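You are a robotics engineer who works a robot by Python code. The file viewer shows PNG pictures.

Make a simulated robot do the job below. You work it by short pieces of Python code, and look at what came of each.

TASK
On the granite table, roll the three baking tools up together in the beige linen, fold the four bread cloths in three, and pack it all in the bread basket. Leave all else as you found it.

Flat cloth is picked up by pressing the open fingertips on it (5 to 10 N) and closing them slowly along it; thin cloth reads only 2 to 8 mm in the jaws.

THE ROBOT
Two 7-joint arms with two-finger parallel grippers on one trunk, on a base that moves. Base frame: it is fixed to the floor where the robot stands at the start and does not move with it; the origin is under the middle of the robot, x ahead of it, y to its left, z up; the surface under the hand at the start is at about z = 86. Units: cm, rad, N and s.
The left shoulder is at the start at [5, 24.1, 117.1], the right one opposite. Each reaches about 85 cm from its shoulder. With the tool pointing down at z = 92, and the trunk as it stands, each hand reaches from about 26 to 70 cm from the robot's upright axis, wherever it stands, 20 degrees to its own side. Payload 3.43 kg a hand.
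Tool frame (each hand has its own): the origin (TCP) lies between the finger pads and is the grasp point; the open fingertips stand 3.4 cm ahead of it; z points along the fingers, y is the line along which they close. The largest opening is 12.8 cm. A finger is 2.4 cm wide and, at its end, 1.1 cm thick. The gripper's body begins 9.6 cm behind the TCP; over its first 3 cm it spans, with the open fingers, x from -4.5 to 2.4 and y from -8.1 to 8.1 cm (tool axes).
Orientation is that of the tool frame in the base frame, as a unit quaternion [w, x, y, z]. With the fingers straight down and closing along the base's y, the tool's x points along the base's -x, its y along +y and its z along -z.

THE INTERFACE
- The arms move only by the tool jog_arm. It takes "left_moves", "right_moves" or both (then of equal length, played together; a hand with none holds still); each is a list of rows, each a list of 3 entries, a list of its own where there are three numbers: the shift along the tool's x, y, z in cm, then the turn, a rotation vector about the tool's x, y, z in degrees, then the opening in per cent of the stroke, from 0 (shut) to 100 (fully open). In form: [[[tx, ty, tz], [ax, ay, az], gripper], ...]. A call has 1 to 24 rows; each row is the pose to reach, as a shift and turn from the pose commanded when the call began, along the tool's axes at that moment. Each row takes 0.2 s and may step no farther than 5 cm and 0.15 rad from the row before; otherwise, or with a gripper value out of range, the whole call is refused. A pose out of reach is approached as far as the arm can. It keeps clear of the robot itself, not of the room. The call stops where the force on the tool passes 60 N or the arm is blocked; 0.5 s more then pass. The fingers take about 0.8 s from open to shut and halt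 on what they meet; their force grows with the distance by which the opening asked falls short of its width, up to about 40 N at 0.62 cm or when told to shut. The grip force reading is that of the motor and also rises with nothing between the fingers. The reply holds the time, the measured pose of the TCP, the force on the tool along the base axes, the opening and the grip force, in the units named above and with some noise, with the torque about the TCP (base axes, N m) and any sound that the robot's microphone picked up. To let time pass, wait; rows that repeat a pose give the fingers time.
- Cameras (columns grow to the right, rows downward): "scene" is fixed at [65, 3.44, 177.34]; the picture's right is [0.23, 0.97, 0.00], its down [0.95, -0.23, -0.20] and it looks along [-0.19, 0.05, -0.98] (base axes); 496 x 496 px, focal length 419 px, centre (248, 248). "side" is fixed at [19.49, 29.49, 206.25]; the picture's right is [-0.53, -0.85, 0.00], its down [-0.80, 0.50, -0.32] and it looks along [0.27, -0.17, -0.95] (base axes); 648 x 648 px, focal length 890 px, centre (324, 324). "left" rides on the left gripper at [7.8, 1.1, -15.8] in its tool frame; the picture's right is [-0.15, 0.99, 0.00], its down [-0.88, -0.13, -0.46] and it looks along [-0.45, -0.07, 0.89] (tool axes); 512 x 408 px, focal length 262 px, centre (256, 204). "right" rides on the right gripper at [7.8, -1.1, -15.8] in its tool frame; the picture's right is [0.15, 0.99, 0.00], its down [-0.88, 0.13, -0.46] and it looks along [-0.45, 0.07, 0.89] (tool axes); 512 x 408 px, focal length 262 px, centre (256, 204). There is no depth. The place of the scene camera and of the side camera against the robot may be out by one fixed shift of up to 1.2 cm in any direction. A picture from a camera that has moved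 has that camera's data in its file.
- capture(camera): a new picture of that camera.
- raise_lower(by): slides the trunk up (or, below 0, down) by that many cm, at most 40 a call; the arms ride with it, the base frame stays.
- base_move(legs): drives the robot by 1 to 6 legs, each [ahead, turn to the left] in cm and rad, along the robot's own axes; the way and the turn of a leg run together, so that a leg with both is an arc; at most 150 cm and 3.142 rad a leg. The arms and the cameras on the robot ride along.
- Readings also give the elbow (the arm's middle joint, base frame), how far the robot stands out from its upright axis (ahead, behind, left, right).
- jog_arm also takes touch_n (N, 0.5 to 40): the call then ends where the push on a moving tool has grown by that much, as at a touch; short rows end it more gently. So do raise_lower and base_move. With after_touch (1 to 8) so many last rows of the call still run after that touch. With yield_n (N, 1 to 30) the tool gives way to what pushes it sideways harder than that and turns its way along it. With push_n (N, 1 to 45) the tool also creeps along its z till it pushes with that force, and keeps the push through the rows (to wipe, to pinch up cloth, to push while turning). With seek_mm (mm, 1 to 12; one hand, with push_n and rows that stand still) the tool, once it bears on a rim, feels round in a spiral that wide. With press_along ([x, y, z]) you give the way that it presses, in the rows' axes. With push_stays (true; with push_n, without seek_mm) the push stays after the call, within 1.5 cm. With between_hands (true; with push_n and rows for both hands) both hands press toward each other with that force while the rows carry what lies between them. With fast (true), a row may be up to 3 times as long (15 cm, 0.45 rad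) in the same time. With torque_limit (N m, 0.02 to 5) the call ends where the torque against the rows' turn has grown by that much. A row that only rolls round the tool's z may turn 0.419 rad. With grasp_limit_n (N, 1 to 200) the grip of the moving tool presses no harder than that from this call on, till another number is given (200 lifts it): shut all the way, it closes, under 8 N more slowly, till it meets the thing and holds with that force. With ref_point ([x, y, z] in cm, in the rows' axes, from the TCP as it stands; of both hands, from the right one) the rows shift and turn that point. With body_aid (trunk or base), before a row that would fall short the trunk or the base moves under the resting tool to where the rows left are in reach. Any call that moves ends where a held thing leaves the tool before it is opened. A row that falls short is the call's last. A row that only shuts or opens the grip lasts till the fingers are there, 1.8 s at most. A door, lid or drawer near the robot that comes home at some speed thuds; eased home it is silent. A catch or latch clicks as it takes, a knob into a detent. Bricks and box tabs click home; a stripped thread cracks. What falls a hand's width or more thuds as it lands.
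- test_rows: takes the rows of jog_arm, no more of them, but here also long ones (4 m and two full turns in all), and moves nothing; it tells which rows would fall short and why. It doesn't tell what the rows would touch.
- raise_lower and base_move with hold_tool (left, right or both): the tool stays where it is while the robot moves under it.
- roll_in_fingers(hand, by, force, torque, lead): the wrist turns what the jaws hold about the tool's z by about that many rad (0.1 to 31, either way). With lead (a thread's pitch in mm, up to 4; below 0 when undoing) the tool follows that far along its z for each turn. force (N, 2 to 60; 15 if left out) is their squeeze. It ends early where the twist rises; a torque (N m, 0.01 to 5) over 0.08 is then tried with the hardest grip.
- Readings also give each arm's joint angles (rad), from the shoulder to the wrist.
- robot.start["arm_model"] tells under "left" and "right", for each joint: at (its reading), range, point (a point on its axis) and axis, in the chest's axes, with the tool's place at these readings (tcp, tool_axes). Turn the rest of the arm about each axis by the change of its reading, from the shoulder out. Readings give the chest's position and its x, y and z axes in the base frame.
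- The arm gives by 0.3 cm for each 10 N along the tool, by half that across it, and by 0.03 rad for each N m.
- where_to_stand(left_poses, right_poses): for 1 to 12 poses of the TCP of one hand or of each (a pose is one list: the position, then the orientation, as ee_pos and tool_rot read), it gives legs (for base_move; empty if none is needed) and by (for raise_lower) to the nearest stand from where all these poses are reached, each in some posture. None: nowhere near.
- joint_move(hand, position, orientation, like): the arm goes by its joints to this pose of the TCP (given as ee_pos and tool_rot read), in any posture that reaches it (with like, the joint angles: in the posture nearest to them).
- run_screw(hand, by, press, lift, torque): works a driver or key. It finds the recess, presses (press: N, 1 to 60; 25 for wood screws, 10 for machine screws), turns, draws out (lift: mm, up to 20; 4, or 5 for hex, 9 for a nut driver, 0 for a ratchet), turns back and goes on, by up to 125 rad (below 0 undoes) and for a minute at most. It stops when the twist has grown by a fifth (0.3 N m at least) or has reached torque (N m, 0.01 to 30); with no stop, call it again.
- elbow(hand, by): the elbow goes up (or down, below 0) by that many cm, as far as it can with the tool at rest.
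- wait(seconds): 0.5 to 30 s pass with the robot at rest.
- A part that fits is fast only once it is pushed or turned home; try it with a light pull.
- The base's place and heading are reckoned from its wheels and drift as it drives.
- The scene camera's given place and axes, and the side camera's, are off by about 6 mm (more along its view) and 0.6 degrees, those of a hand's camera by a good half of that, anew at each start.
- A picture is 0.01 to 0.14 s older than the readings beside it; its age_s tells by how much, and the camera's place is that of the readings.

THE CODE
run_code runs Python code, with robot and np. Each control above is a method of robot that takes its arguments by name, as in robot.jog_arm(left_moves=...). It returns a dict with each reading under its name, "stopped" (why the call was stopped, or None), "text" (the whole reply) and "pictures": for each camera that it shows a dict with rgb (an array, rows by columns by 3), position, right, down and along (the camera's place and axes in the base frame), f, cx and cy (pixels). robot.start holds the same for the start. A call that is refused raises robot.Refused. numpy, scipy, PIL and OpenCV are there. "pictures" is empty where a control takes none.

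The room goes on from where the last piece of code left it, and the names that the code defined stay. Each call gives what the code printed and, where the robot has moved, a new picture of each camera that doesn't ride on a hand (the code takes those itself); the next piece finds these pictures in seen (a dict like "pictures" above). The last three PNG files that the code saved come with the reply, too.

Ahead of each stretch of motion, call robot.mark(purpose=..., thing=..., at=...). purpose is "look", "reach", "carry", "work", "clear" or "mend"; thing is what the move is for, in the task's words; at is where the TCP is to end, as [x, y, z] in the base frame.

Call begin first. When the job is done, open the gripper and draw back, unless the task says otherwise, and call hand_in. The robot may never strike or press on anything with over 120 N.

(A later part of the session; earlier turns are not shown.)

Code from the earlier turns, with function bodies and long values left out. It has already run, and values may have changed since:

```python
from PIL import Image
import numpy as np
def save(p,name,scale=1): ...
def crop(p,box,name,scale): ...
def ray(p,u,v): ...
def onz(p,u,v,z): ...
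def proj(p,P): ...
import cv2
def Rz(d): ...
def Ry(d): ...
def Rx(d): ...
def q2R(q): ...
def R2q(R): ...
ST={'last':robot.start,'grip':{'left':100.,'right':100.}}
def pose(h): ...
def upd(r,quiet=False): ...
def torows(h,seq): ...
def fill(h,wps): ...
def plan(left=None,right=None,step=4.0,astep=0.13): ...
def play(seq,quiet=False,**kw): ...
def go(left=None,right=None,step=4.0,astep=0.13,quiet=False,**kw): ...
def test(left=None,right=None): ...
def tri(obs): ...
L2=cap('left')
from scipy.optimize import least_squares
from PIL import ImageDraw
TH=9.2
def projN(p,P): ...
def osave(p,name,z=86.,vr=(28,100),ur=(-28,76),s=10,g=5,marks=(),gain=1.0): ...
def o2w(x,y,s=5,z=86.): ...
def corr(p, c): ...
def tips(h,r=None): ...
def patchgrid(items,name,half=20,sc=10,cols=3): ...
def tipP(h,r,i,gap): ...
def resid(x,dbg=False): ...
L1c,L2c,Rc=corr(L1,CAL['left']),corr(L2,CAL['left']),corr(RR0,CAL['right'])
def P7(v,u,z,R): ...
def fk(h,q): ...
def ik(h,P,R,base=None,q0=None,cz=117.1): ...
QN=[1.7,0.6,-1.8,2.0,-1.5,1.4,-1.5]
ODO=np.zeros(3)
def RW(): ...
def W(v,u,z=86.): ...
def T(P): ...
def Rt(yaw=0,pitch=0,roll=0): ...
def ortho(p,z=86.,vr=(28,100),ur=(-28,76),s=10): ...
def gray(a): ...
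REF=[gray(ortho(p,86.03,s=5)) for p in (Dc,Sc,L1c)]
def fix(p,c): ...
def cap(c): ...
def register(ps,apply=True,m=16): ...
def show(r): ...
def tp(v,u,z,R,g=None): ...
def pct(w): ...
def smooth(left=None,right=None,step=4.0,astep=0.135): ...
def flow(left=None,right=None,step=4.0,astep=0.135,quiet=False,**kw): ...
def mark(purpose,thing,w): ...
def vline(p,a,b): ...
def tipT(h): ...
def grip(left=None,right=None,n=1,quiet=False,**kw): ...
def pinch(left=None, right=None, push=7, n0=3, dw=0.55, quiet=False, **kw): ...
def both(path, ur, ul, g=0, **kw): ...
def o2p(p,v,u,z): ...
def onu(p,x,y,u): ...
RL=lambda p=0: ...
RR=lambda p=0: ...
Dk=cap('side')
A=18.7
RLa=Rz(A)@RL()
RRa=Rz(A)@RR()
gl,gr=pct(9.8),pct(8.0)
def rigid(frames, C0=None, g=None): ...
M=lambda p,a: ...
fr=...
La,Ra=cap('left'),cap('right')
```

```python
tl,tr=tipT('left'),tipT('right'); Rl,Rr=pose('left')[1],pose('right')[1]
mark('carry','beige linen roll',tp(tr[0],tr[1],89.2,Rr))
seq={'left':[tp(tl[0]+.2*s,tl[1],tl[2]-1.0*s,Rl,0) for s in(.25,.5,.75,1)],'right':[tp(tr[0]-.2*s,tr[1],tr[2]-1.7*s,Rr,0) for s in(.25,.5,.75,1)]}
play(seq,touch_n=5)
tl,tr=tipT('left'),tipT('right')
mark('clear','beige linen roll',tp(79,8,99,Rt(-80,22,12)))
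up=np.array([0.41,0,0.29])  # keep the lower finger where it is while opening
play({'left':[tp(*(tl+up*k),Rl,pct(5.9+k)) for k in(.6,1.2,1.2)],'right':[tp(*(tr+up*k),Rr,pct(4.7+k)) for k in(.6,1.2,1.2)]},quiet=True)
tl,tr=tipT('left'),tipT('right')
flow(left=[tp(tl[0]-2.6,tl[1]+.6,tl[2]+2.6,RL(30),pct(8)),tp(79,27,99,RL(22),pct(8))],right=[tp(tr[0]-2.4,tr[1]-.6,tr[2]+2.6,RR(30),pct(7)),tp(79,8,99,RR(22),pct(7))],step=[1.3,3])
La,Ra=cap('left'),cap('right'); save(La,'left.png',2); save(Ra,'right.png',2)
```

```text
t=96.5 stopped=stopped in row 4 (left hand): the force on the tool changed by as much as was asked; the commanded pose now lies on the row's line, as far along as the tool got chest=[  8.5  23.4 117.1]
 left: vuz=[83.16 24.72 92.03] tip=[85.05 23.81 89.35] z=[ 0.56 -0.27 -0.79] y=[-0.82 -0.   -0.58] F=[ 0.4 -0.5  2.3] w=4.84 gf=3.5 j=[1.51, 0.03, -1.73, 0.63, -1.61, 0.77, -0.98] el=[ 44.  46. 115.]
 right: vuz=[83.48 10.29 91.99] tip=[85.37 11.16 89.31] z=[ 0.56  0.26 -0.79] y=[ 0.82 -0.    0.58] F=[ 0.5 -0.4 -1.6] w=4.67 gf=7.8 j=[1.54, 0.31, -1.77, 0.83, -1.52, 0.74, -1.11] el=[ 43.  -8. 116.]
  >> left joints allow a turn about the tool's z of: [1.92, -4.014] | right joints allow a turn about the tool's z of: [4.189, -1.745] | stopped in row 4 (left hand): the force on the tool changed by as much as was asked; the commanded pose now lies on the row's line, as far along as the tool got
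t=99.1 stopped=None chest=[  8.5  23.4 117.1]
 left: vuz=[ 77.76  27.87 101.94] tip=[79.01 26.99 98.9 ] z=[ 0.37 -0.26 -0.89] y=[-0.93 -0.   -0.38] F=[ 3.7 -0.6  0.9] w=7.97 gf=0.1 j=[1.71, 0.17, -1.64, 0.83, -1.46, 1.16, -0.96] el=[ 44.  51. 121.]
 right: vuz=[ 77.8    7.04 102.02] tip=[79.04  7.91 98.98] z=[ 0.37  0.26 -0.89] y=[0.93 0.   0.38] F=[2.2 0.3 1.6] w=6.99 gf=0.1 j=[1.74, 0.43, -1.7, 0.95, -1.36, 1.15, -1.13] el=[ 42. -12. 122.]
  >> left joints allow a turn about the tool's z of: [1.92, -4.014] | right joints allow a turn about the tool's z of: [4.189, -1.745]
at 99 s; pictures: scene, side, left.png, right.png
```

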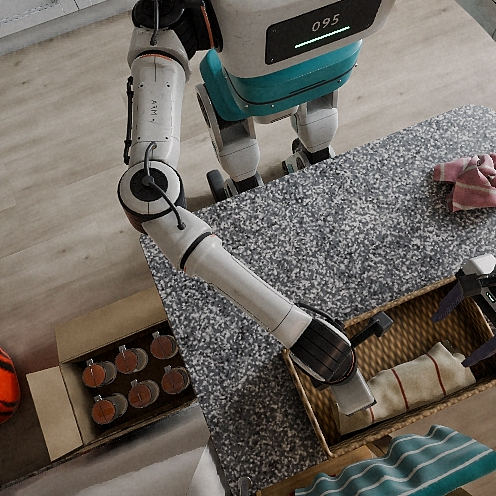

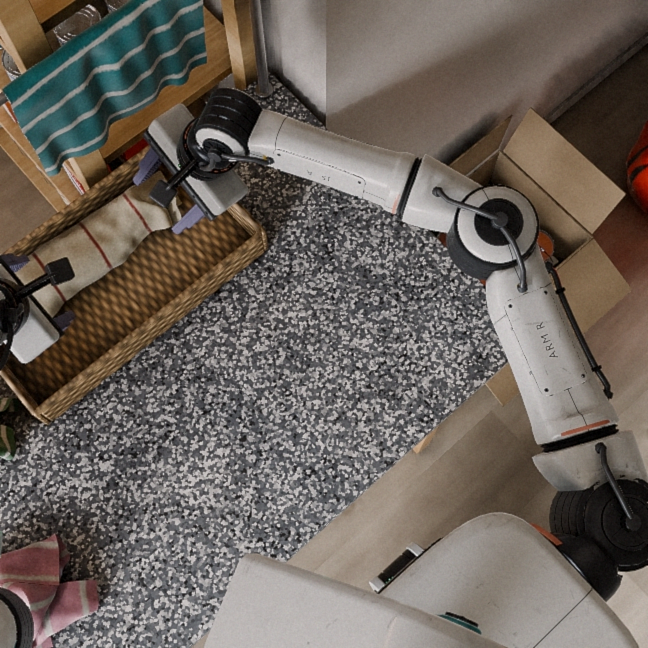

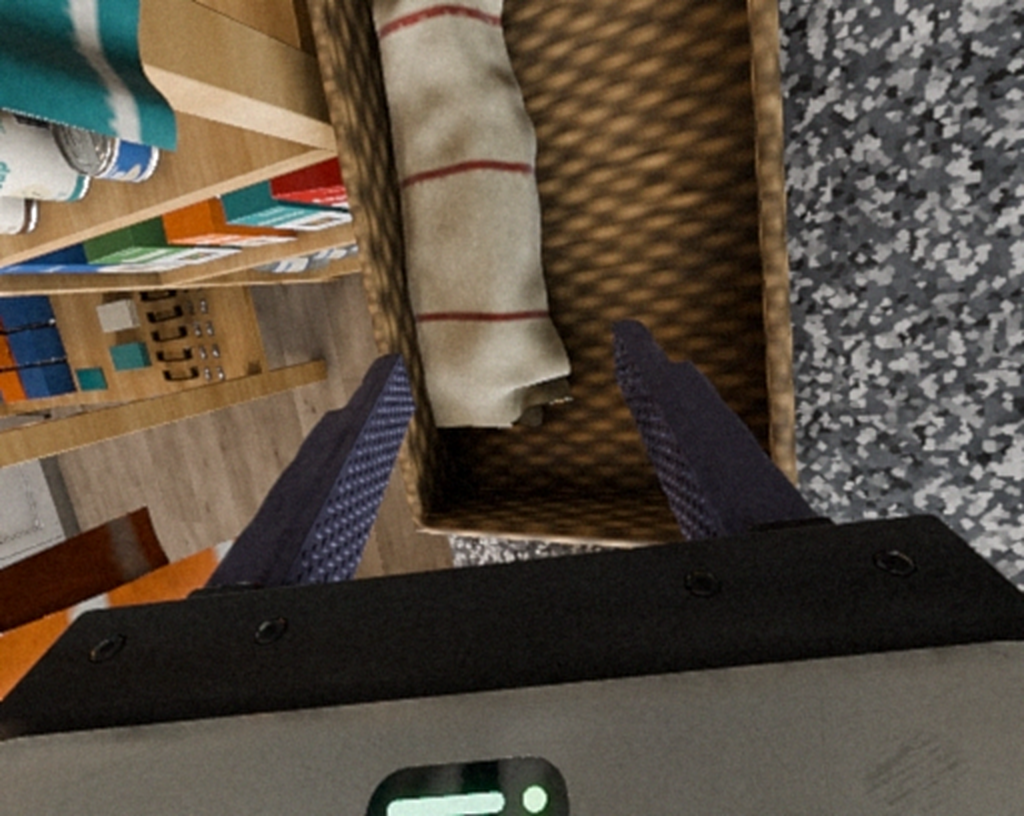

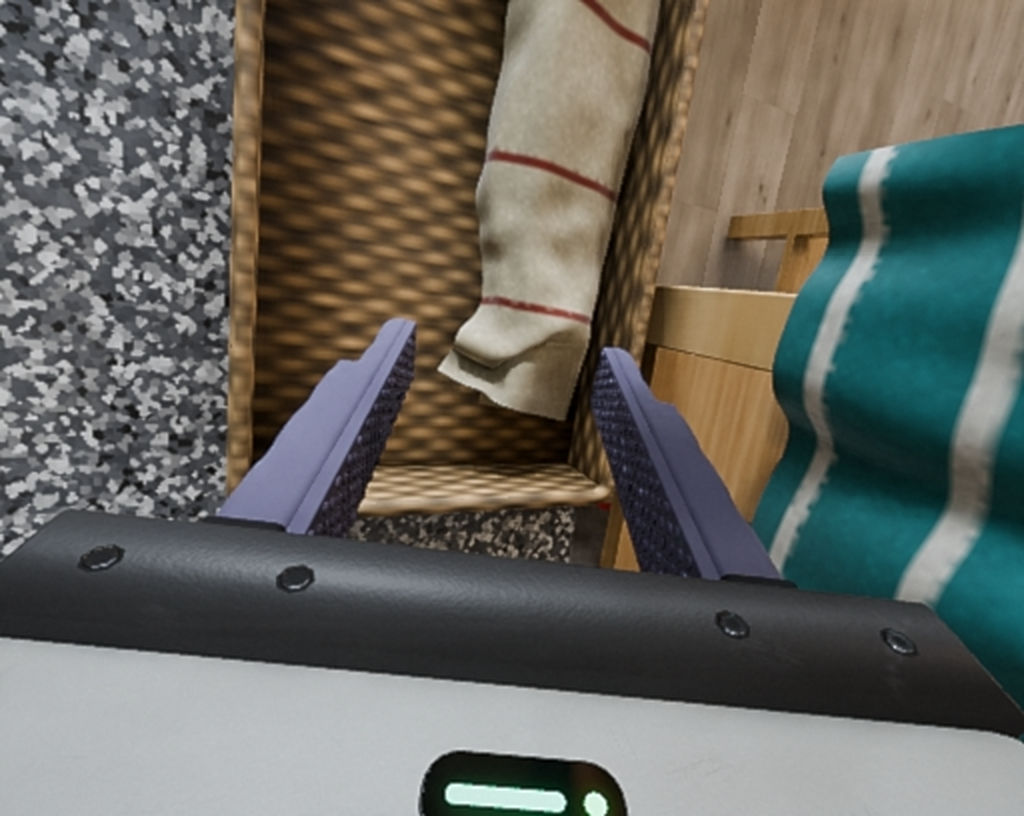

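```python
def cropg(p,box,name,scale,gam=1.0):
    a=(255*(p['rgb']/255.)**gam).astype(np.uint8); im=Image.fromarray(a).crop(box); im.resize((int(im.width*scale),int(im.height*scale)),Image.BICUBIC).save(name)
cropg(La,(0,220,150,370),'a.png',6,.6)
def front(p,name,v=89.5,ur=(-22,70),zr=(86,126),s=14,gam=1.0):
    us=ur[1]-(np.arange(int((ur[1]-ur[0])*s))+.5)/s; zs=zr[1]-(np.arange(int((zr[1]-zr[0])*s))+.5)/s
    Z,U=np.meshgrid(zs,us,indexing='ij'); P=np.stack([np.full_like(Z,v),U,Z],-1)@RW().T+[ODO[0],ODO[1],0]
    uv,a=projN(p,P); uv[a<=0]=-100
    im=cv2.remap(np.ascontiguousarray(p['rgb']).astype(np.uint8),(uv[...,0]-.5).astype(np.float32),(uv[...,1]-.5).astype(np.float32),cv2.INTER_CUBIC)
    im=Image.fromarray((255*(im/255.)**gam).astype(np.uint8)); d=ImageDraw.Draw(im)
    for z in range(int(np.ceil(zr[0]/2))*2,int(zr[1])+1,2):
        d.text((2,(zr[1]-z)*s-5),str(z),fill=(255,255,0))
        for u in range(int(np.ceil(ur[0]/2))*2,int(ur[1])+1,2):
            x,y=(ur[1]-u)*s,(zr[1]-z)*s; d.line([x-2,y,x+2,y],fill=(255,255,0)); d.line([x,y-2,x,y+2],fill=(255,255,0))
    for u in range(int(np.ceil(ur[0]/4))*4,int(ur[1])+1,4): d.text(((ur[1]-u)*s-5,2),str(u),fill=(255,255,0))
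    if name: im.save(name)
    return im
def old(p):
    p=dict(p); p['position']=Rz(ODO[2])@p['position']+[ODO[0],ODO[1],0]
    for k in('right','down','along'): p[k]=Rz(ODO[2])@p[k]
    return p
L2o=old(L2c)
front(L2o,'b.png')
Dk=cap('side');Sk=cap('scene')
for n,o in dict(tealBL=[(La,175/2,145/2),(Dk,200/4,705/4),(L2o,477/2.5,451/2.5),(Ra,835/2,158/2)],dark1=[(La,148/2,509/2),(L2o,640/2.5,410/2.5)],dark2=[(La,167/2,562/2),(L2o,637/2.5,420/2.5)],bright=[(La,215/2,548/2),(L2o,637/2.5,420/2.5)]).items():
    X,e=tri(o);print(n,T(X).round(1),e)
print(T(La['position']),T(Ra['position']),T(L2o['position']))
cropg(L2,(240,130,410,270),'c.png',7,.8)
```

```text
tealBL [ 89.6  17.  102.7] [array([1.6, 0.4]), array([0. , 0.8]), array([0.3, 0.5]), array([0.4, 1.9])]
dark1 [ 97.8  31.7 101. ] [array([ 19.6, -11.2]), array([3.7, 7.1])]
dark2 [ 91.9  32.5 104. ] [array([ 23.1, -14.4]), array([3.9, 7.8])]
bright [ 90.9  32.5 103.4] [array([11.9, -9.1]), array([2.8, 4.3])]
[ 70.10101347  24.41278365 117.41863855] [ 70.48127353  10.43025029 117.52990661] [ 36.42334076  43.91361144 121.48207118]
at 99 s; pictures: a.png, b.png, c.png
```

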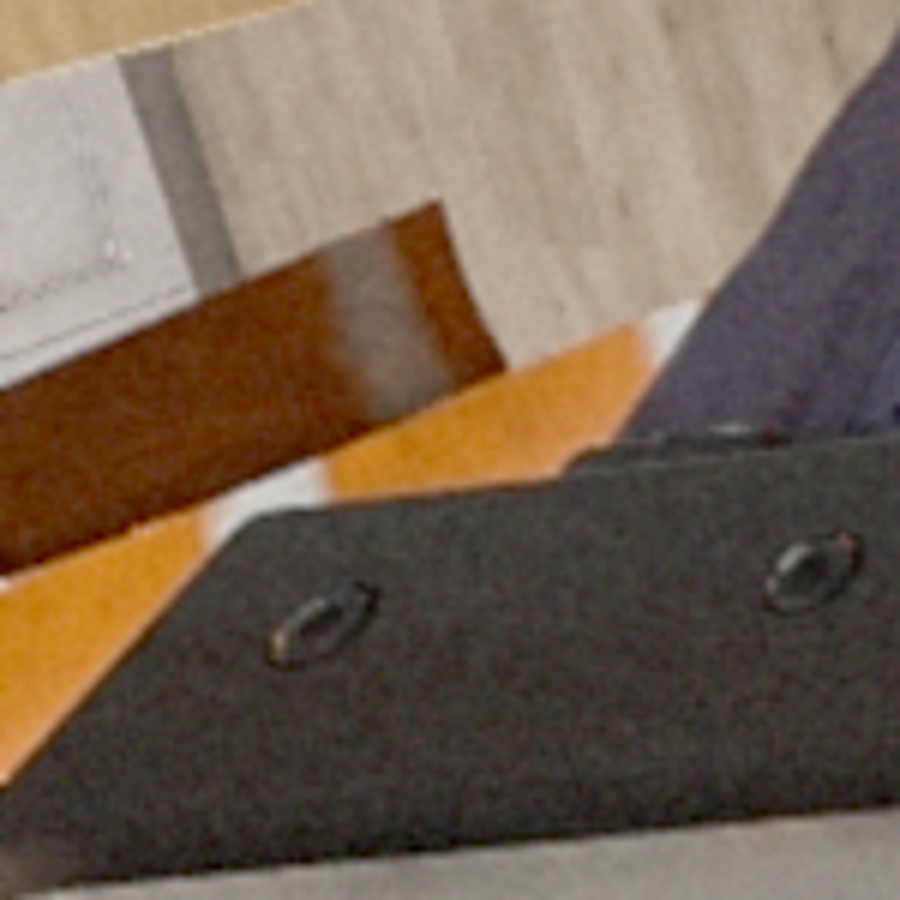

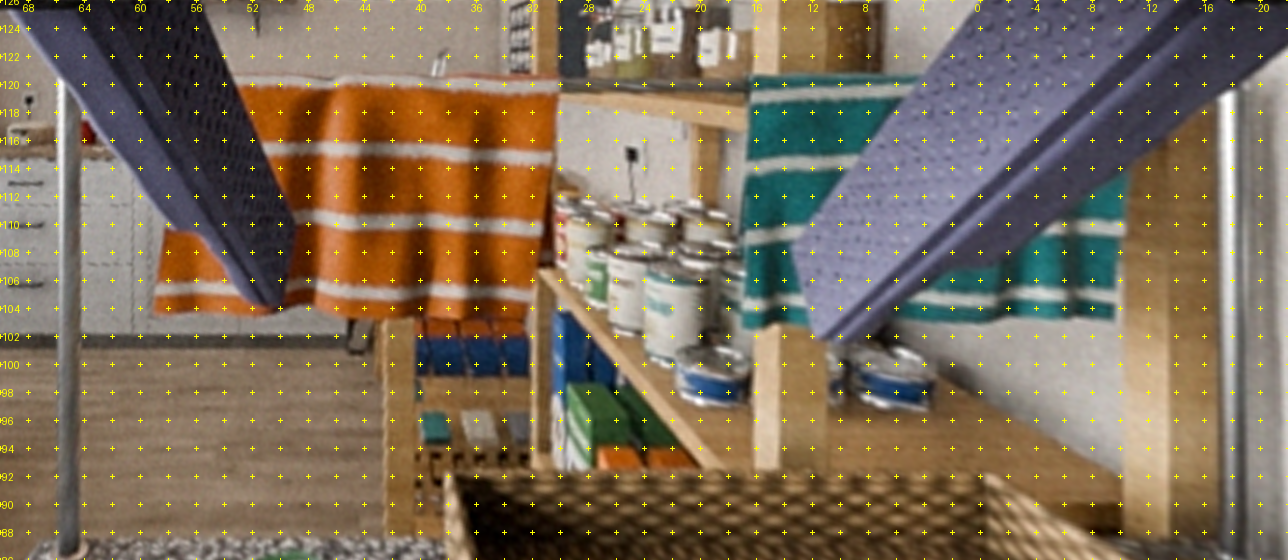

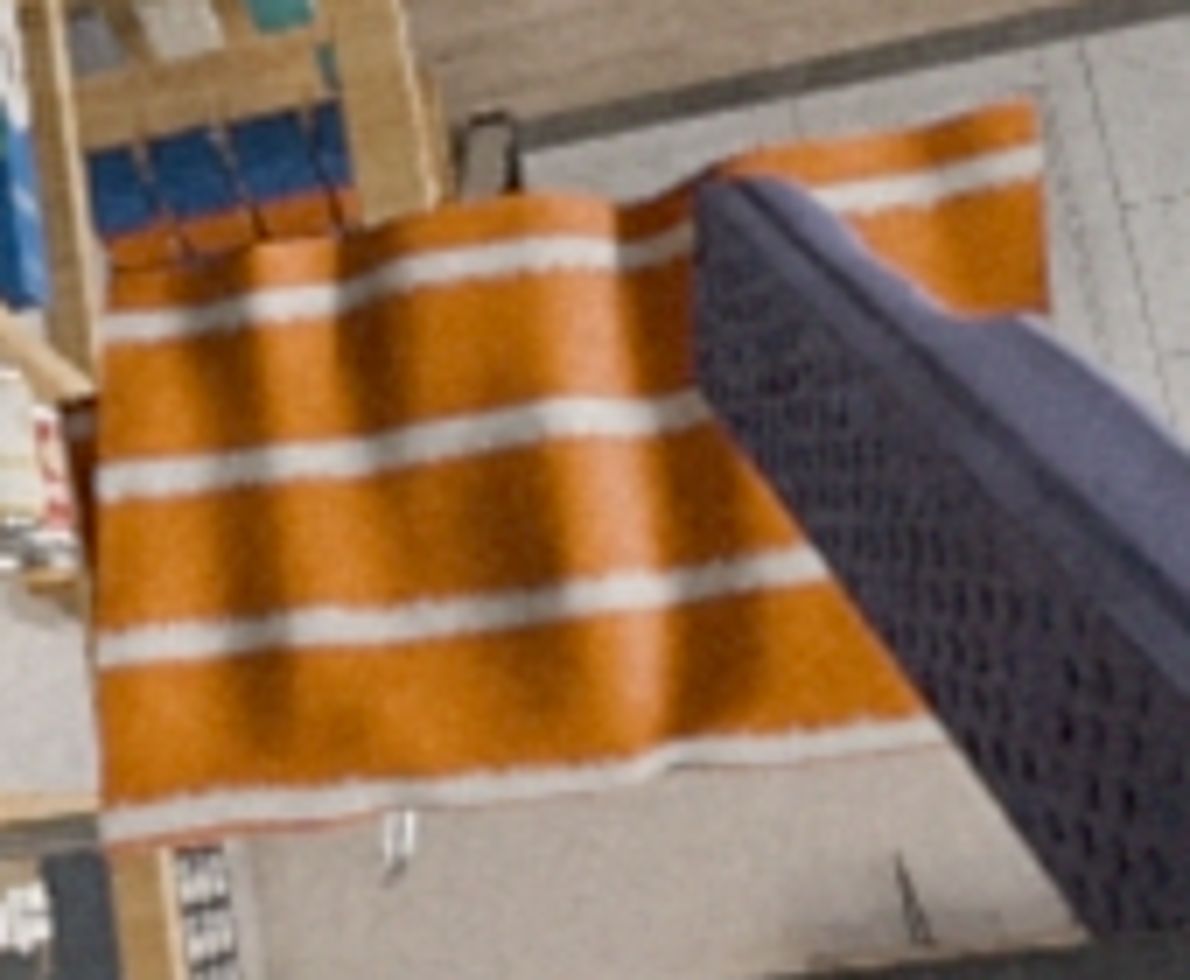

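```python
ims=[osave(p,None,103,s=22,vr=(80,100),ur=(-26,24),g=2) for p in (Dk,Sk,Ra)]
im=Image.new('RGB',(ims[0].width,ims[0].height*3))
for i,a in enumerate(ims): im.paste(a,(0,i*a.height))
im.save('a.png')
for n,o in dict(shelfpostL=[(Dk,300/4,630/4),(Ra,655/2,285/2)],shelfcorner=[(Dk,928/4,285/4),(L2o,237/2.5,410/2.5)],tealBR=[(Sk,738/2.5,1222/2.5),(Dk,828/4,250/4),(L2o,238/2.5,505/2.5)]).items():
    X,e=tri(o);print(n,T(X).round(1),e)
for nm,pa,pb in(('wood upright near tealL',vline(L2o,(413/2.5,360/2.5),(418/2.5,450/2.5)),vline(Ra,(660/2,287/2),(790/2,295/2))),('wood upright right',vline(L2o,(232/2.5,400/2.5),(230/2.5,600/2.5)),vline(Dk,(885/4,5/4),(945/4,370/4)))):
    xy=np.linalg.solve([pa[0][:2],pb[0][:2]],[pa[1]-pa[0][2]*100,pb[1]-pb[0][2]*100]);print(nm,T([*xy,100]).round(1))
```

```text
shelfpostL [99.6 11.7 83.8] [array([ 0.9, 13.7]), array([9.6, 8.9])]
shelfcorner [ 94.6 -15.5  89.9] [array([-3. , -0.8]), array([-1.9, -0.5])]
tealBR [ 89.3  -9.3 103.2] [array([-0.2,  0.1]), array([1.1, 0.5]), array([0.8, 0.2])]
wood upright near tealL [ 88.   11.9 100. ]
wood upright right [ 95.5 -16.7 100. ]
at 99 s; pictures: a.png
```

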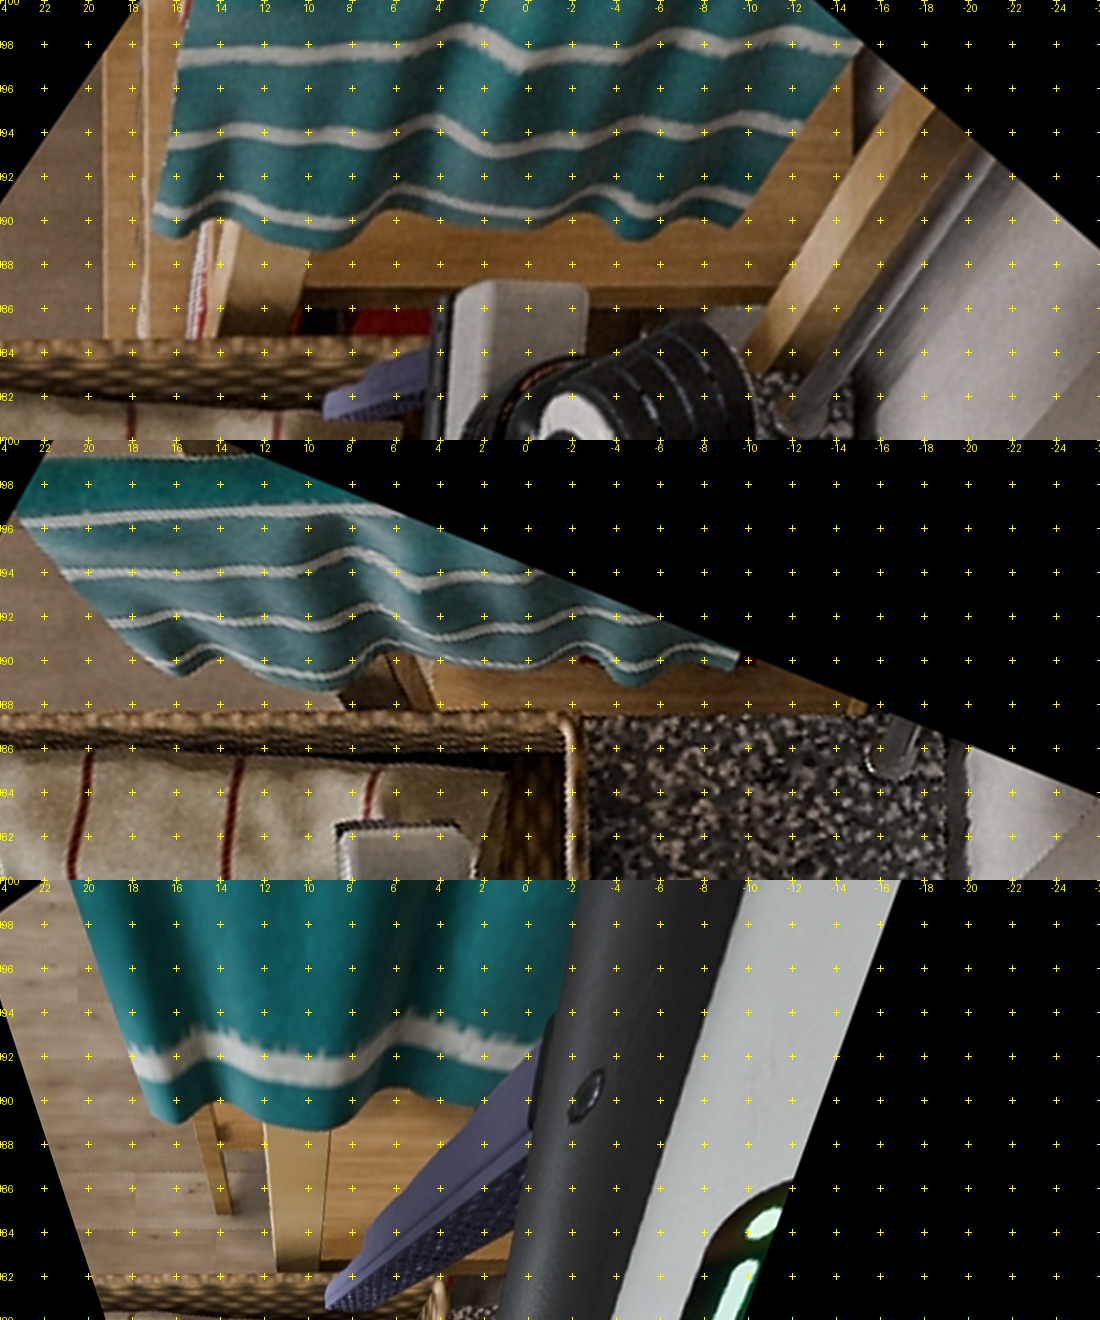

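```python
def RI(h,p,a): return Rt(0,p,a if h=='right' else -a)   # pitched by p, leaning inward by a
def cornergrip(h,C,p,a,D=3.2,off=1.1,up=.7):
    R=RI(h,p,a); Rl=RW().T@R; n=Rl[:,1]*(1 if h=='left' else -1)
    return np.array(C)+D*Rl[:,2]-off*n-up*Rl[:,0],R,Rl[:,2]
for B in((12.5,23.4),):
    for h,C,a in(('right',(89.6,-9.4,103.1),28),('left',(89.6,17,102.7),38),('right',(89.5,32,103.4),38),('left',(89,59,103.7),25)):
        t,R,d=cornergrip(h,C,70,a); print(h,t.round(1),ik(h,*tp(*t,R)[:2],B,q0=[1.7,.3,-1.7,.9,-1.6,.8,-2]))
    for v,z,p,a in((72,122,55,30),(58,123,35,30),(42,116,12,30),(42,116,20,30),(52,106,5,30),(64,97,0,30),(54,88,10,30)):
        print((v,z,p,a),[ik(h,*tp(v,u,z,RI(h,p,a))[:2],B,q0=QN) for h,u in(('right',11.5),('left',34.5))])
```

```text
right [ 92.   -6.9 103. ] (array([ 1.86,  0.69, -2.49,  0.99, -2.3 , -0.45, -1.77]), 0.01)
left [ 91.6  14.2 102.7] (array([ 1.55,  0.1 , -1.83,  0.85, -1.95,  0.07, -2.37]), 0.0)
right [ 91.5  34.8 103.4] (array([ 1.54,  0.07, -1.77,  0.83, -2.02,  0.12, -2.34]), 0.0)
left [ 91.5  56.7 103.5] (array([ 1.9 ,  0.71, -2.52,  1.01, -2.3 , -0.43, -1.77]), 0.01)
(72, 122, 55, 30) [(array([ 1.95,  0.94, -1.44,  1.86, -1.63,  0.94, -2.35]), 0.0), (array([ 1.95,  0.91, -1.44,  1.85, -1.65,  0.94, -2.33]), 0.0)]
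(58, 123, 35, 30) [(array([ 2.06,  0.98, -1.25,  1.98, -1.26,  1.36, -2.15]), 0.0), (array([ 2.06,  0.95, -1.26,  1.97, -1.28,  1.35, -2.13]), 0.0)]
(42, 116, 12, 30) [(array([ 2.07,  1.13, -1.19,  2.28, -0.88,  1.45, -1.84]), 0.0), (array([ 2.06,  1.09, -1.19,  2.27, -0.9 ,  1.44, -1.81]), 0.0)]
(42, 116, 20, 30) [(array([ 2.11,  1.18, -1.17,  2.37, -0.95,  1.4 , -1.83]), 0.0), (array([ 2.1 ,  1.13, -1.17,  2.37, -0.97,  1.39, -1.8 ]), 0.0)]
(52, 106, 5, 30) [(array([ 1.8 ,  1.05, -1.42,  2.07, -1.11,  1.32, -2.09]), 0.0), (array([ 1.8 ,  1.01, -1.41,  2.06, -1.12,  1.31, -2.07]), 0.0)]
(64, 97, 0, 30) [(array([ 1.58,  0.79, -1.48,  1.54, -1.18,  1.31, -2.41]), 0.0), (array([ 1.58,  0.75, -1.48,  1.53, -1.19,  1.31, -2.4 ]), 0.0)]
(54, 88, 10, 30) [(array([ 1.54,  1.08, -1.75,  2.14, -1.56,  0.87, -2.18]), 0.0), (array([ 1.54,  1.04, -1.75,  2.13, -1.57,  0.87, -2.15]), 0.0)]
at 99 s; pictures: none, as the robot has not moved
```

```python
tR,RgR,dR=cornergrip('right',(89.6,-9.4,103.1),68,28); tL,RgL,dL=cornergrip('left',(89.6,17,102.7),68,38)
mark('reach','teal bread cloth',tp(*tR,RgR))
upd(robot.base_move(legs=[[4.2,0]]))
La,Ra=cap('left'),cap('right'); register([La,Ra])
g=pct(4.4)
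wr=[tp(80,1,101,Rt(-45,35,18),60),tp(*(tR-8*dR+[0,1.5,0]),RgR,g),tp(*(tR-5*dR),RgR,g)]
wl=[tp(80,26,101,Rt(45,35,-25),60),tp(*(tL-8*dL),RgL,g),tp(*(tL-5*dL),RgL,g)]
test(right=wr+[tp(*tR,RgR)],left=wl+[tp(*tL,RgL)])
```

```text
t=100.5 stopped=None chest=[ 12.6  23.4 117.1]
 left: vuz=[ 81.89  27.8  101.95] tip=[83.14 26.92 98.91] z=[ 0.37 -0.26 -0.89] y=[-0.93 -0.   -0.38] F=[ 1.9 -0.5  0.1] w=7.97 gf=0.0 j=[1.71, 0.17, -1.64, 0.83, -1.46, 1.16, -0.96] el=[ 48.  51. 121.]
 right: vuz=[ 82.     6.97 101.93] tip=[83.22  7.85 98.88] z=[ 0.36  0.26 -0.9 ] y=[0.93 0.   0.37] F=[ 1.   0.  -0.1] w=6.99 gf=0.1 j=[1.73, 0.43, -1.7, 0.93, -1.36, 1.16, -1.14] el=[ 46. -12. 122.]
n 56 median offset (seen-true) [-1.36 -0.21]
n 61 median offset (seen-true) [-0.73 -0.46]
odo [ 0.5  -1.43  0.75] res 0.891
right hand would fall short: row 2, 3, 4 (row 2: joint 7 at its end (1 is at the shoulder); short by 2.1 cm and 0.192 rad; another posture of the arm reaches the last pose; with body_aid the robot looks for a place from which the rows are in reach)
at 101 s; pictures: scene, side
```

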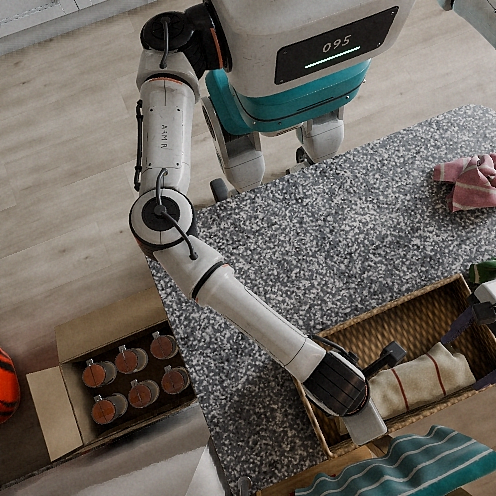

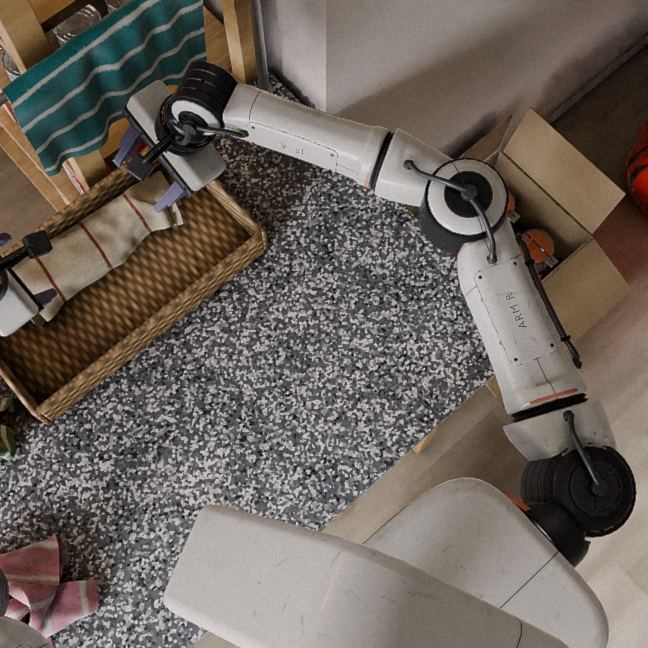

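```python
ODO[:]=[0.6,0.03,-0.31]
def register(ps,apply=True,m=10,thr=.7):
    A=[];B=[];h=12
    for p in ps:
        g=gray(ortho(p,86.03,s=5));a0=len(A)
        for y in range(45,325,6):
            for x in range(45,475,6):
                v,u=100-(y+.5)/5,76-(x+.5)/5
                if v>66 and -5<u<41: continue
                t=g[y-h:y+h+1,x-h:x+h+1]
                if t.min()<=0 or t.std()<15: continue
                if np.mean(np.abs(cv2.Laplacian(t,cv2.CV_32F)))<6: continue
                for ref in REF:
                    res=cv2.matchTemplate(ref[y-h-m:y+h+m+1,x-h-m:x+h+m+1],t,cv2.TM_CCOEFF_NORMED)
                    _,mx,_,(ix,iy)=cv2.minMaxLoc(res)
                    if mx>thr and 0<ix<2*m and 0<iy<2*m:
                        dx=(res[iy,ix-1]-res[iy,ix+1])/(2*(res[iy,ix-1]-2*mx+res[iy,ix+1])); dy=(res[iy-1,ix]-res[iy+1,ix])/(2*(res[iy-1,ix]-2*mx+res[iy+1,ix]))
                        A.append(W(v,u)[:2]);B.append([100-(y+iy-m+dy+.5)/5,76-(x+ix-m+dx+.5)/5]);break
        if len(A)>a0: print('n',len(A)-a0,'median offset (seen-true)',np.median([T([*a,0])[:2]-b for a,b in zip(A[a0:],B[a0:])],0).round(2))
    if len(A)<10: print('few');return
    A=np.array(A);B=np.array(B)
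    f=lambda o:np.r_[((B@Rz(TH+o[2])[:2,:2].T+o[:2])-A).ravel(),(o[2]-ODO[2])*1.0]
    s=least_squares(f,ODO.copy(),loss='cauchy',f_scale=.15);res=np.median(np.abs(s.fun));print('odo',s.x.round(2),'res',res.round(3))
    if apply and res<.15: ODO[:]=s.x
REF=[gray(ortho(cap('side'),86.03,s=5))]+REF
register([La,Ra],False)
for p,a in((68,28),(80,28),(88,28),(55,30),(45,32)):
    tR,RgR,dR=cornergrip('right',(89.6,-9.4,103.1),p,a)
    print(p,a); test(right=[tp(80,1,103,Rt(-45,p/2,18)),tp(*(tR-8*dR+[0,1.5,0]),RgR),tp(*(tR-5*dR),RgR),tp(*tR,RgR)])
```

```text
n 10 median offset (seen-true) [0.02 0.02]
n 10 median offset (seen-true) [-0.08 -0.48]
odo [ 0.48  0.24 -0.47] res 0.043
68 28
right hand would fall short: row 2, 3, 4 (row 2: joint 7 at its end (1 is at the shoulder); short by 1.9 cm and 0.192 rad; another posture of the arm reaches the last pose; with body_aid the robot looks for a place from which the rows are in reach)
80 28
every row is in reach
88 28
every row is in reach
55 30
right hand would fall short: row 2, 3, 4 (row 2: joint 7 at its end (1 is at the shoulder); short by 2.7 cm and 0.244 rad; another posture of the arm reaches the last pose; with body_aid the robot looks for a place from which the rows are in reach)
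45 32
right hand would fall short: row 2, 3, 4 (row 2: joint 7 at its end (1 is at the shoulder); short by 3.3 cm and 0.262 rad; no clear posture reaches the last pose from here; it does with the base 10.0 cm ahead and 0.0 to the left; it does with the tool turned by [-0.035, -0.157, -0.192] rad about the base axes; with body_aid the robot looks for a place from which the rows are in reach)
at 101 s; pictures: scene, side
```

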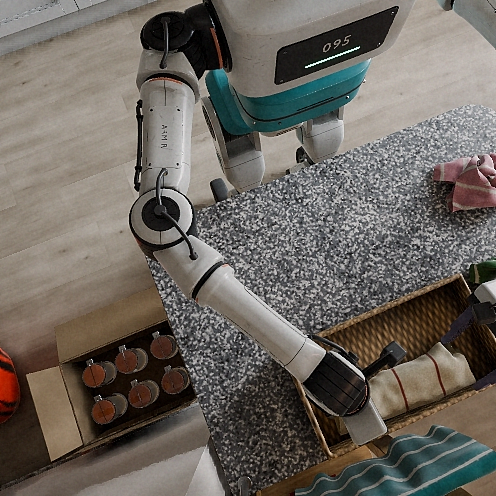

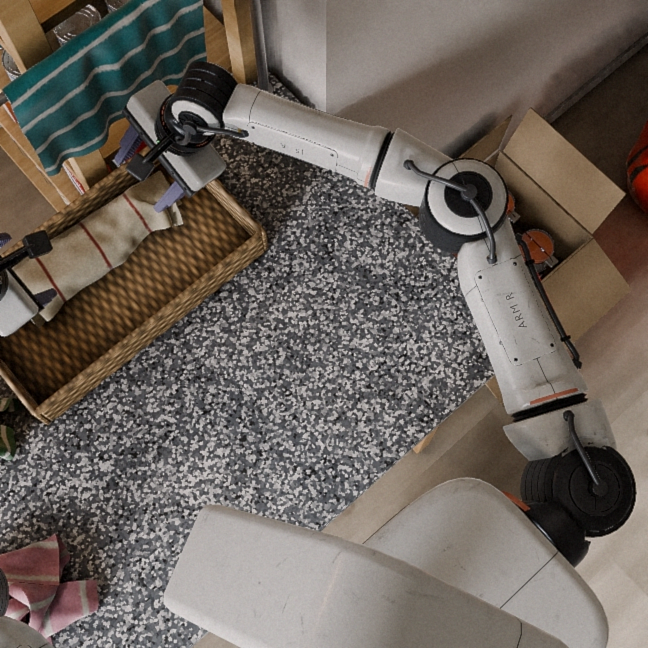

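```python
tR,RgR,dR=cornergrip('right',(89.6,-9.4,103.1),80,28); tL,RgL,dL=cornergrip('left',(89.6,17,102.7),76,38)
g=pct(4.4)
wr=[tp(80,1,103,Rt(-45,40,18),60),tp(*(tR-8*dR+[0,1.5,0]),RgR,g),tp(*(tR-5.5*dR),RgR,g)]
wl=[tp(80,26,103,Rt(45,38,-25),60),tp(*(tL-8.5*dL),RgL,g),tp(*(tL-5.5*dL),RgL,g)]
pth=[(82,4,112,75,30),(72,8,123,55,30),(58,16,123,35,30),(42,22,116,12,30),(52,22,106,5,30),(64,22,97,0,30),(54,22,88,10,30)]
test(right=wr+[tp(*tR,RgR)]+[tp(v,u-11.5,z,RI('right',p,a)) for v,u,z,p,a in pth],left=wl+[tp(*tL,RgL)]+[tp(v,u+11.5,z,RI('left',p,a)) for v,u,z,p,a in pth])
mark('reach','teal bread cloth',tp(*tR,RgR))
flow(right=wr,left=wl,step=[4,4,2.5])
La,Ra=cap('left'),cap('right'); save(La,'left.png',2); save(Ra,'right.png',2)
```

```text
right hand would fall short: row 6, 7, 8, 9, 10, 11 (row 6: joint 3, 5 at its end (1 is at the shoulder); short by 13.6 cm and 0.332 rad; another posture of the arm reaches the last pose; with body_aid the robot looks for a place from which the rows are in reach)
t=105.8 stopped=None chest=[ 12.6  23.4 117. ]
 left: vuz=[ 84.7   19.64 104.71] tip=[ 87.3   17.54 104.07] z=[ 0.76 -0.62 -0.19] y=[ 0.6   0.79 -0.15] F=[ 3.8 -1.4 -2. ] w=4.38 gf=0.1 j=[1.36, 0.36, -1.49, 1.28, -2.77, 0.27, -1.95] el=[ 47.  57. 111.]
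 right: vuz=[ 84.2  -11.08 104.82] tip=[ 87.16  -9.49 104.29] z=[ 0.87  0.47 -0.16] y=[-0.46  0.88  0.08] F=[ 0.9 -0.5 -0.6] w=4.38 gf=0.1 j=[1.71, 1.0, -2.1, 1.26, -2.35, -0.35, -2.14] el=[ 36. -26. 119.]
  >> left joints allow a turn about the tool's z of: [1.222, -3.84] | right joints allow a turn about the tool's z of: [5.411, -1.222]
at 106 s; pictures: scene, side, left.png, right.png
```

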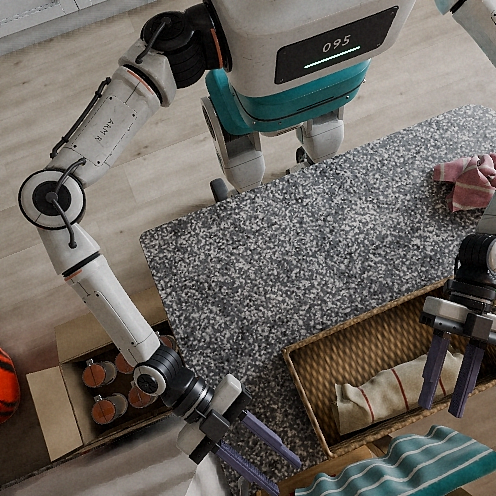

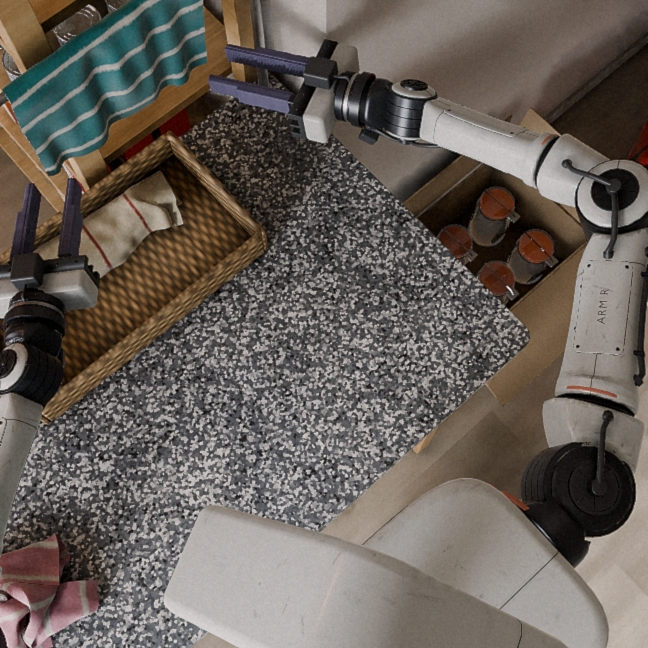

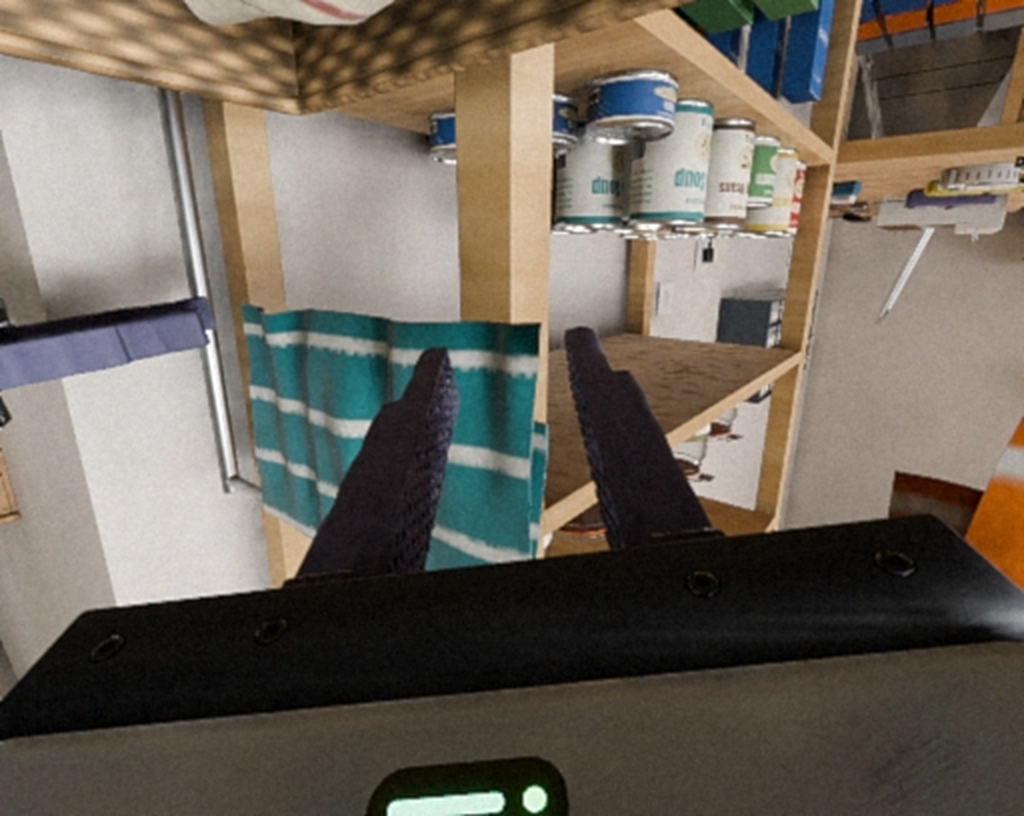

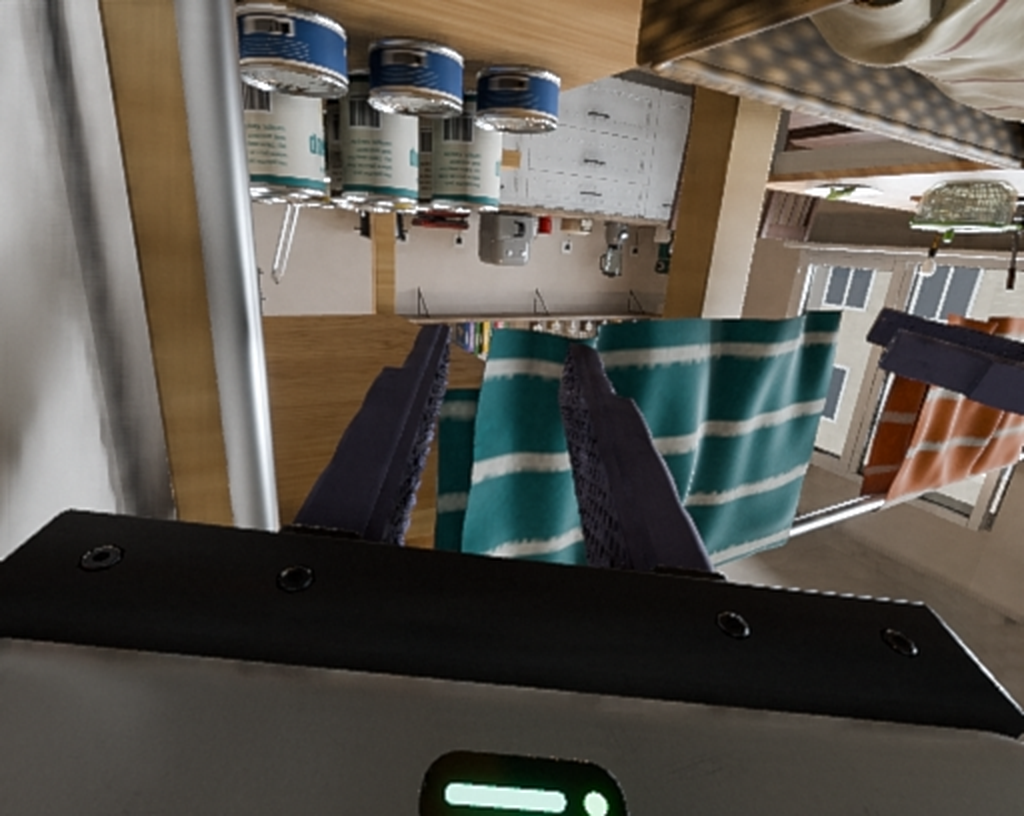

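```python
CR,e=tri([(Ra,494/2,330/2),(La,243/2,305/2)]);CR=T(CR);print(CR.round(2),e)
CL,e=tri([(La,540/2,324/2),(Ra,840/2,311/2)]);CL=T(CL);print(CL.round(2),e)
tR,RgR,dR=cornergrip('right',CR,80,28); tL,RgL,dL=cornergrip('left',CL,76,38)
tail=[(58,16,123,35,30),(42,22,116,12,30),(52,22,106,5,30),(64,22,97,0,30),(54,22,88,10,30)]
def PP(pth,hw=11.5): return dict(right=[tp(v,u-hw,z,RI('right',p,a)) for v,u,z,p,a in pth],left=[tp(v,u+hw,z,RI('left',p,a)) for v,u,z,p,a in pth])
for head in ([(85,4,107,60,25),(78,8,114,45,25),(70,12,122,40,28)],[(86,5,108,65,15),(78,10,116,50,15),(70,13,122,42,22)],[(86,7,106,62,30),(80,13,110,45,30),(70,15,121,40,30)],[(87,5,110,70,20),(82,8,118,60,15),(72,12,124,48,20)]):
    P=PP(head+tail); print(head); test(right=[tp(*tR,RgR)]+P['right'],left=[tp(*tL,RgL)]+P['left'])
```

```text
[ 89.38  -9.07 103.38] [array([-0. , -1.1]), array([-0. ,  0.6])]
[ 89.99  16.99 102.88] [array([-0.2,  2. ]), array([ 0.1, -1.3])]
[(85, 4, 107, 60, 25), (78, 8, 114, 45, 25), (70, 12, 122, 40, 28)]
right hand would fall short: row 2, 3, 4, 5, 6, 7, 8, 9 (row 2: joint 3, 5 at its end (1 is at the shoulder); short by 1.0 cm and 0.052 rad; another posture of the arm reaches the last pose; with body_aid the robot looks for a place from which the rows are in reach)
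[(86, 5, 108, 65, 15), (78, 10, 116, 50, 15), (70, 13, 122, 42, 22)]
every row is in reach
[(86, 7, 106, 62, 30), (80, 13, 110, 45, 30), (70, 15, 121, 40, 30)]
right hand would fall short: row 3, 4, 5, 6, 7, 8, 9 (row 3: joint 3, 5 at its end (1 is at the shoulder); short by 8.0 cm and 0.244 rad; another posture of the arm reaches the last pose; with body_aid the robot looks for a place from which the rows are in reach)
[(87, 5, 110, 70, 20), (82, 8, 118, 60, 15), (72, 12, 124, 48, 20)]
right hand would fall short: row 3, 4, 5, 6 (row 3: joint 3 at its end (1 is at the shoulder); short by 8.8 cm and 0.157 rad; another posture of the arm reaches the last pose; with body_aid the robot looks for a place from which the rows are in reach)
at 106 s; pictures: scene, side
```

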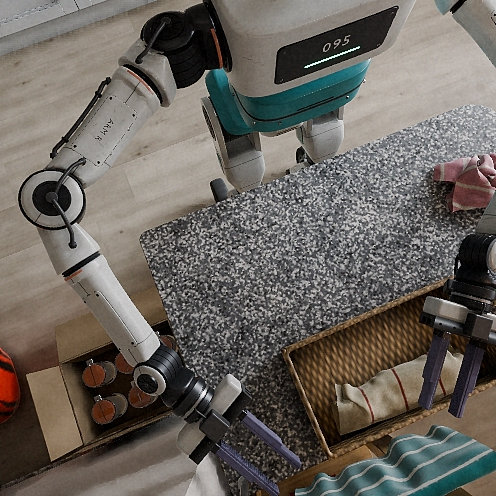

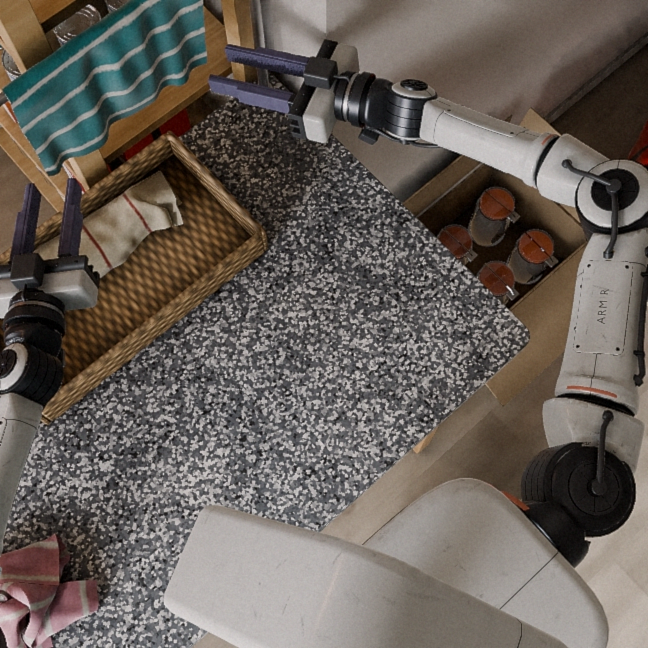

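```python
mark('reach','teal bread cloth',tp(*tR,RgR))
flow(right=[tp(*tR,RgR,g)],left=[tp(*tL,RgL,g)],step=1.4,quiet=True)
def shut(left=True,right=True,dw=.7,hold=2,**kw):
    hs=[h for h,b in(('left',left),('right',right)) if b]; n=max(int(np.ceil(ST['grip'][h]*.128/dw)) for h in hs); a={}
    for h in hs:
        g0=ST['grip'][h]; a[h+'_moves']=[[[0,0,0],[0,0,0],float(g0*(1-j/n))] for j in range(1,n+1)]+[[[0,0,0],[0,0,0],0.]]*hold; ST['grip'][h]=0
    return upd(robot.jog_arm(**a,**kw))
shut(dw=1.1,hold=1,grasp_limit_n=200)
La,Ra=cap('left'),cap('right'); save(La,'left.png',2); save(Ra,'right.png',2)
```

```text
t=114.2 stopped=None chest=[ 12.6  23.4 117.2]
 left: vuz=[ 89.4   16.29 103.64] tip=[ 92.01  14.2  103.  ] z=[ 0.77 -0.61 -0.19] y=[ 0.6   0.79 -0.15] F=[ 4.6 -1.  -2.4] w=0.93 gf=38.0 j=[1.41, 0.14, -1.58, 0.88, -2.53, 0.1, -2.12] el=[ 48.  50. 112.]
 right: vuz=[ 88.83  -8.18 104.17] tip=[ 91.79  -6.59 103.65] z=[ 0.87  0.47 -0.15] y=[-0.46  0.88  0.08] F=[-1.1  0.9 -2.8] w=0.17 gf=10.8 j=[1.64, 0.81, -2.08, 1.05, -2.33, -0.37, -2.11] el=[ 40. -22. 118.]
  >> left joints allow a turn about the tool's z of: [1.222, -4.014] | right joints allow a turn about the tool's z of: [5.236, -1.222]
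at 114 s; pictures: scene, side, left.png, right.png
```

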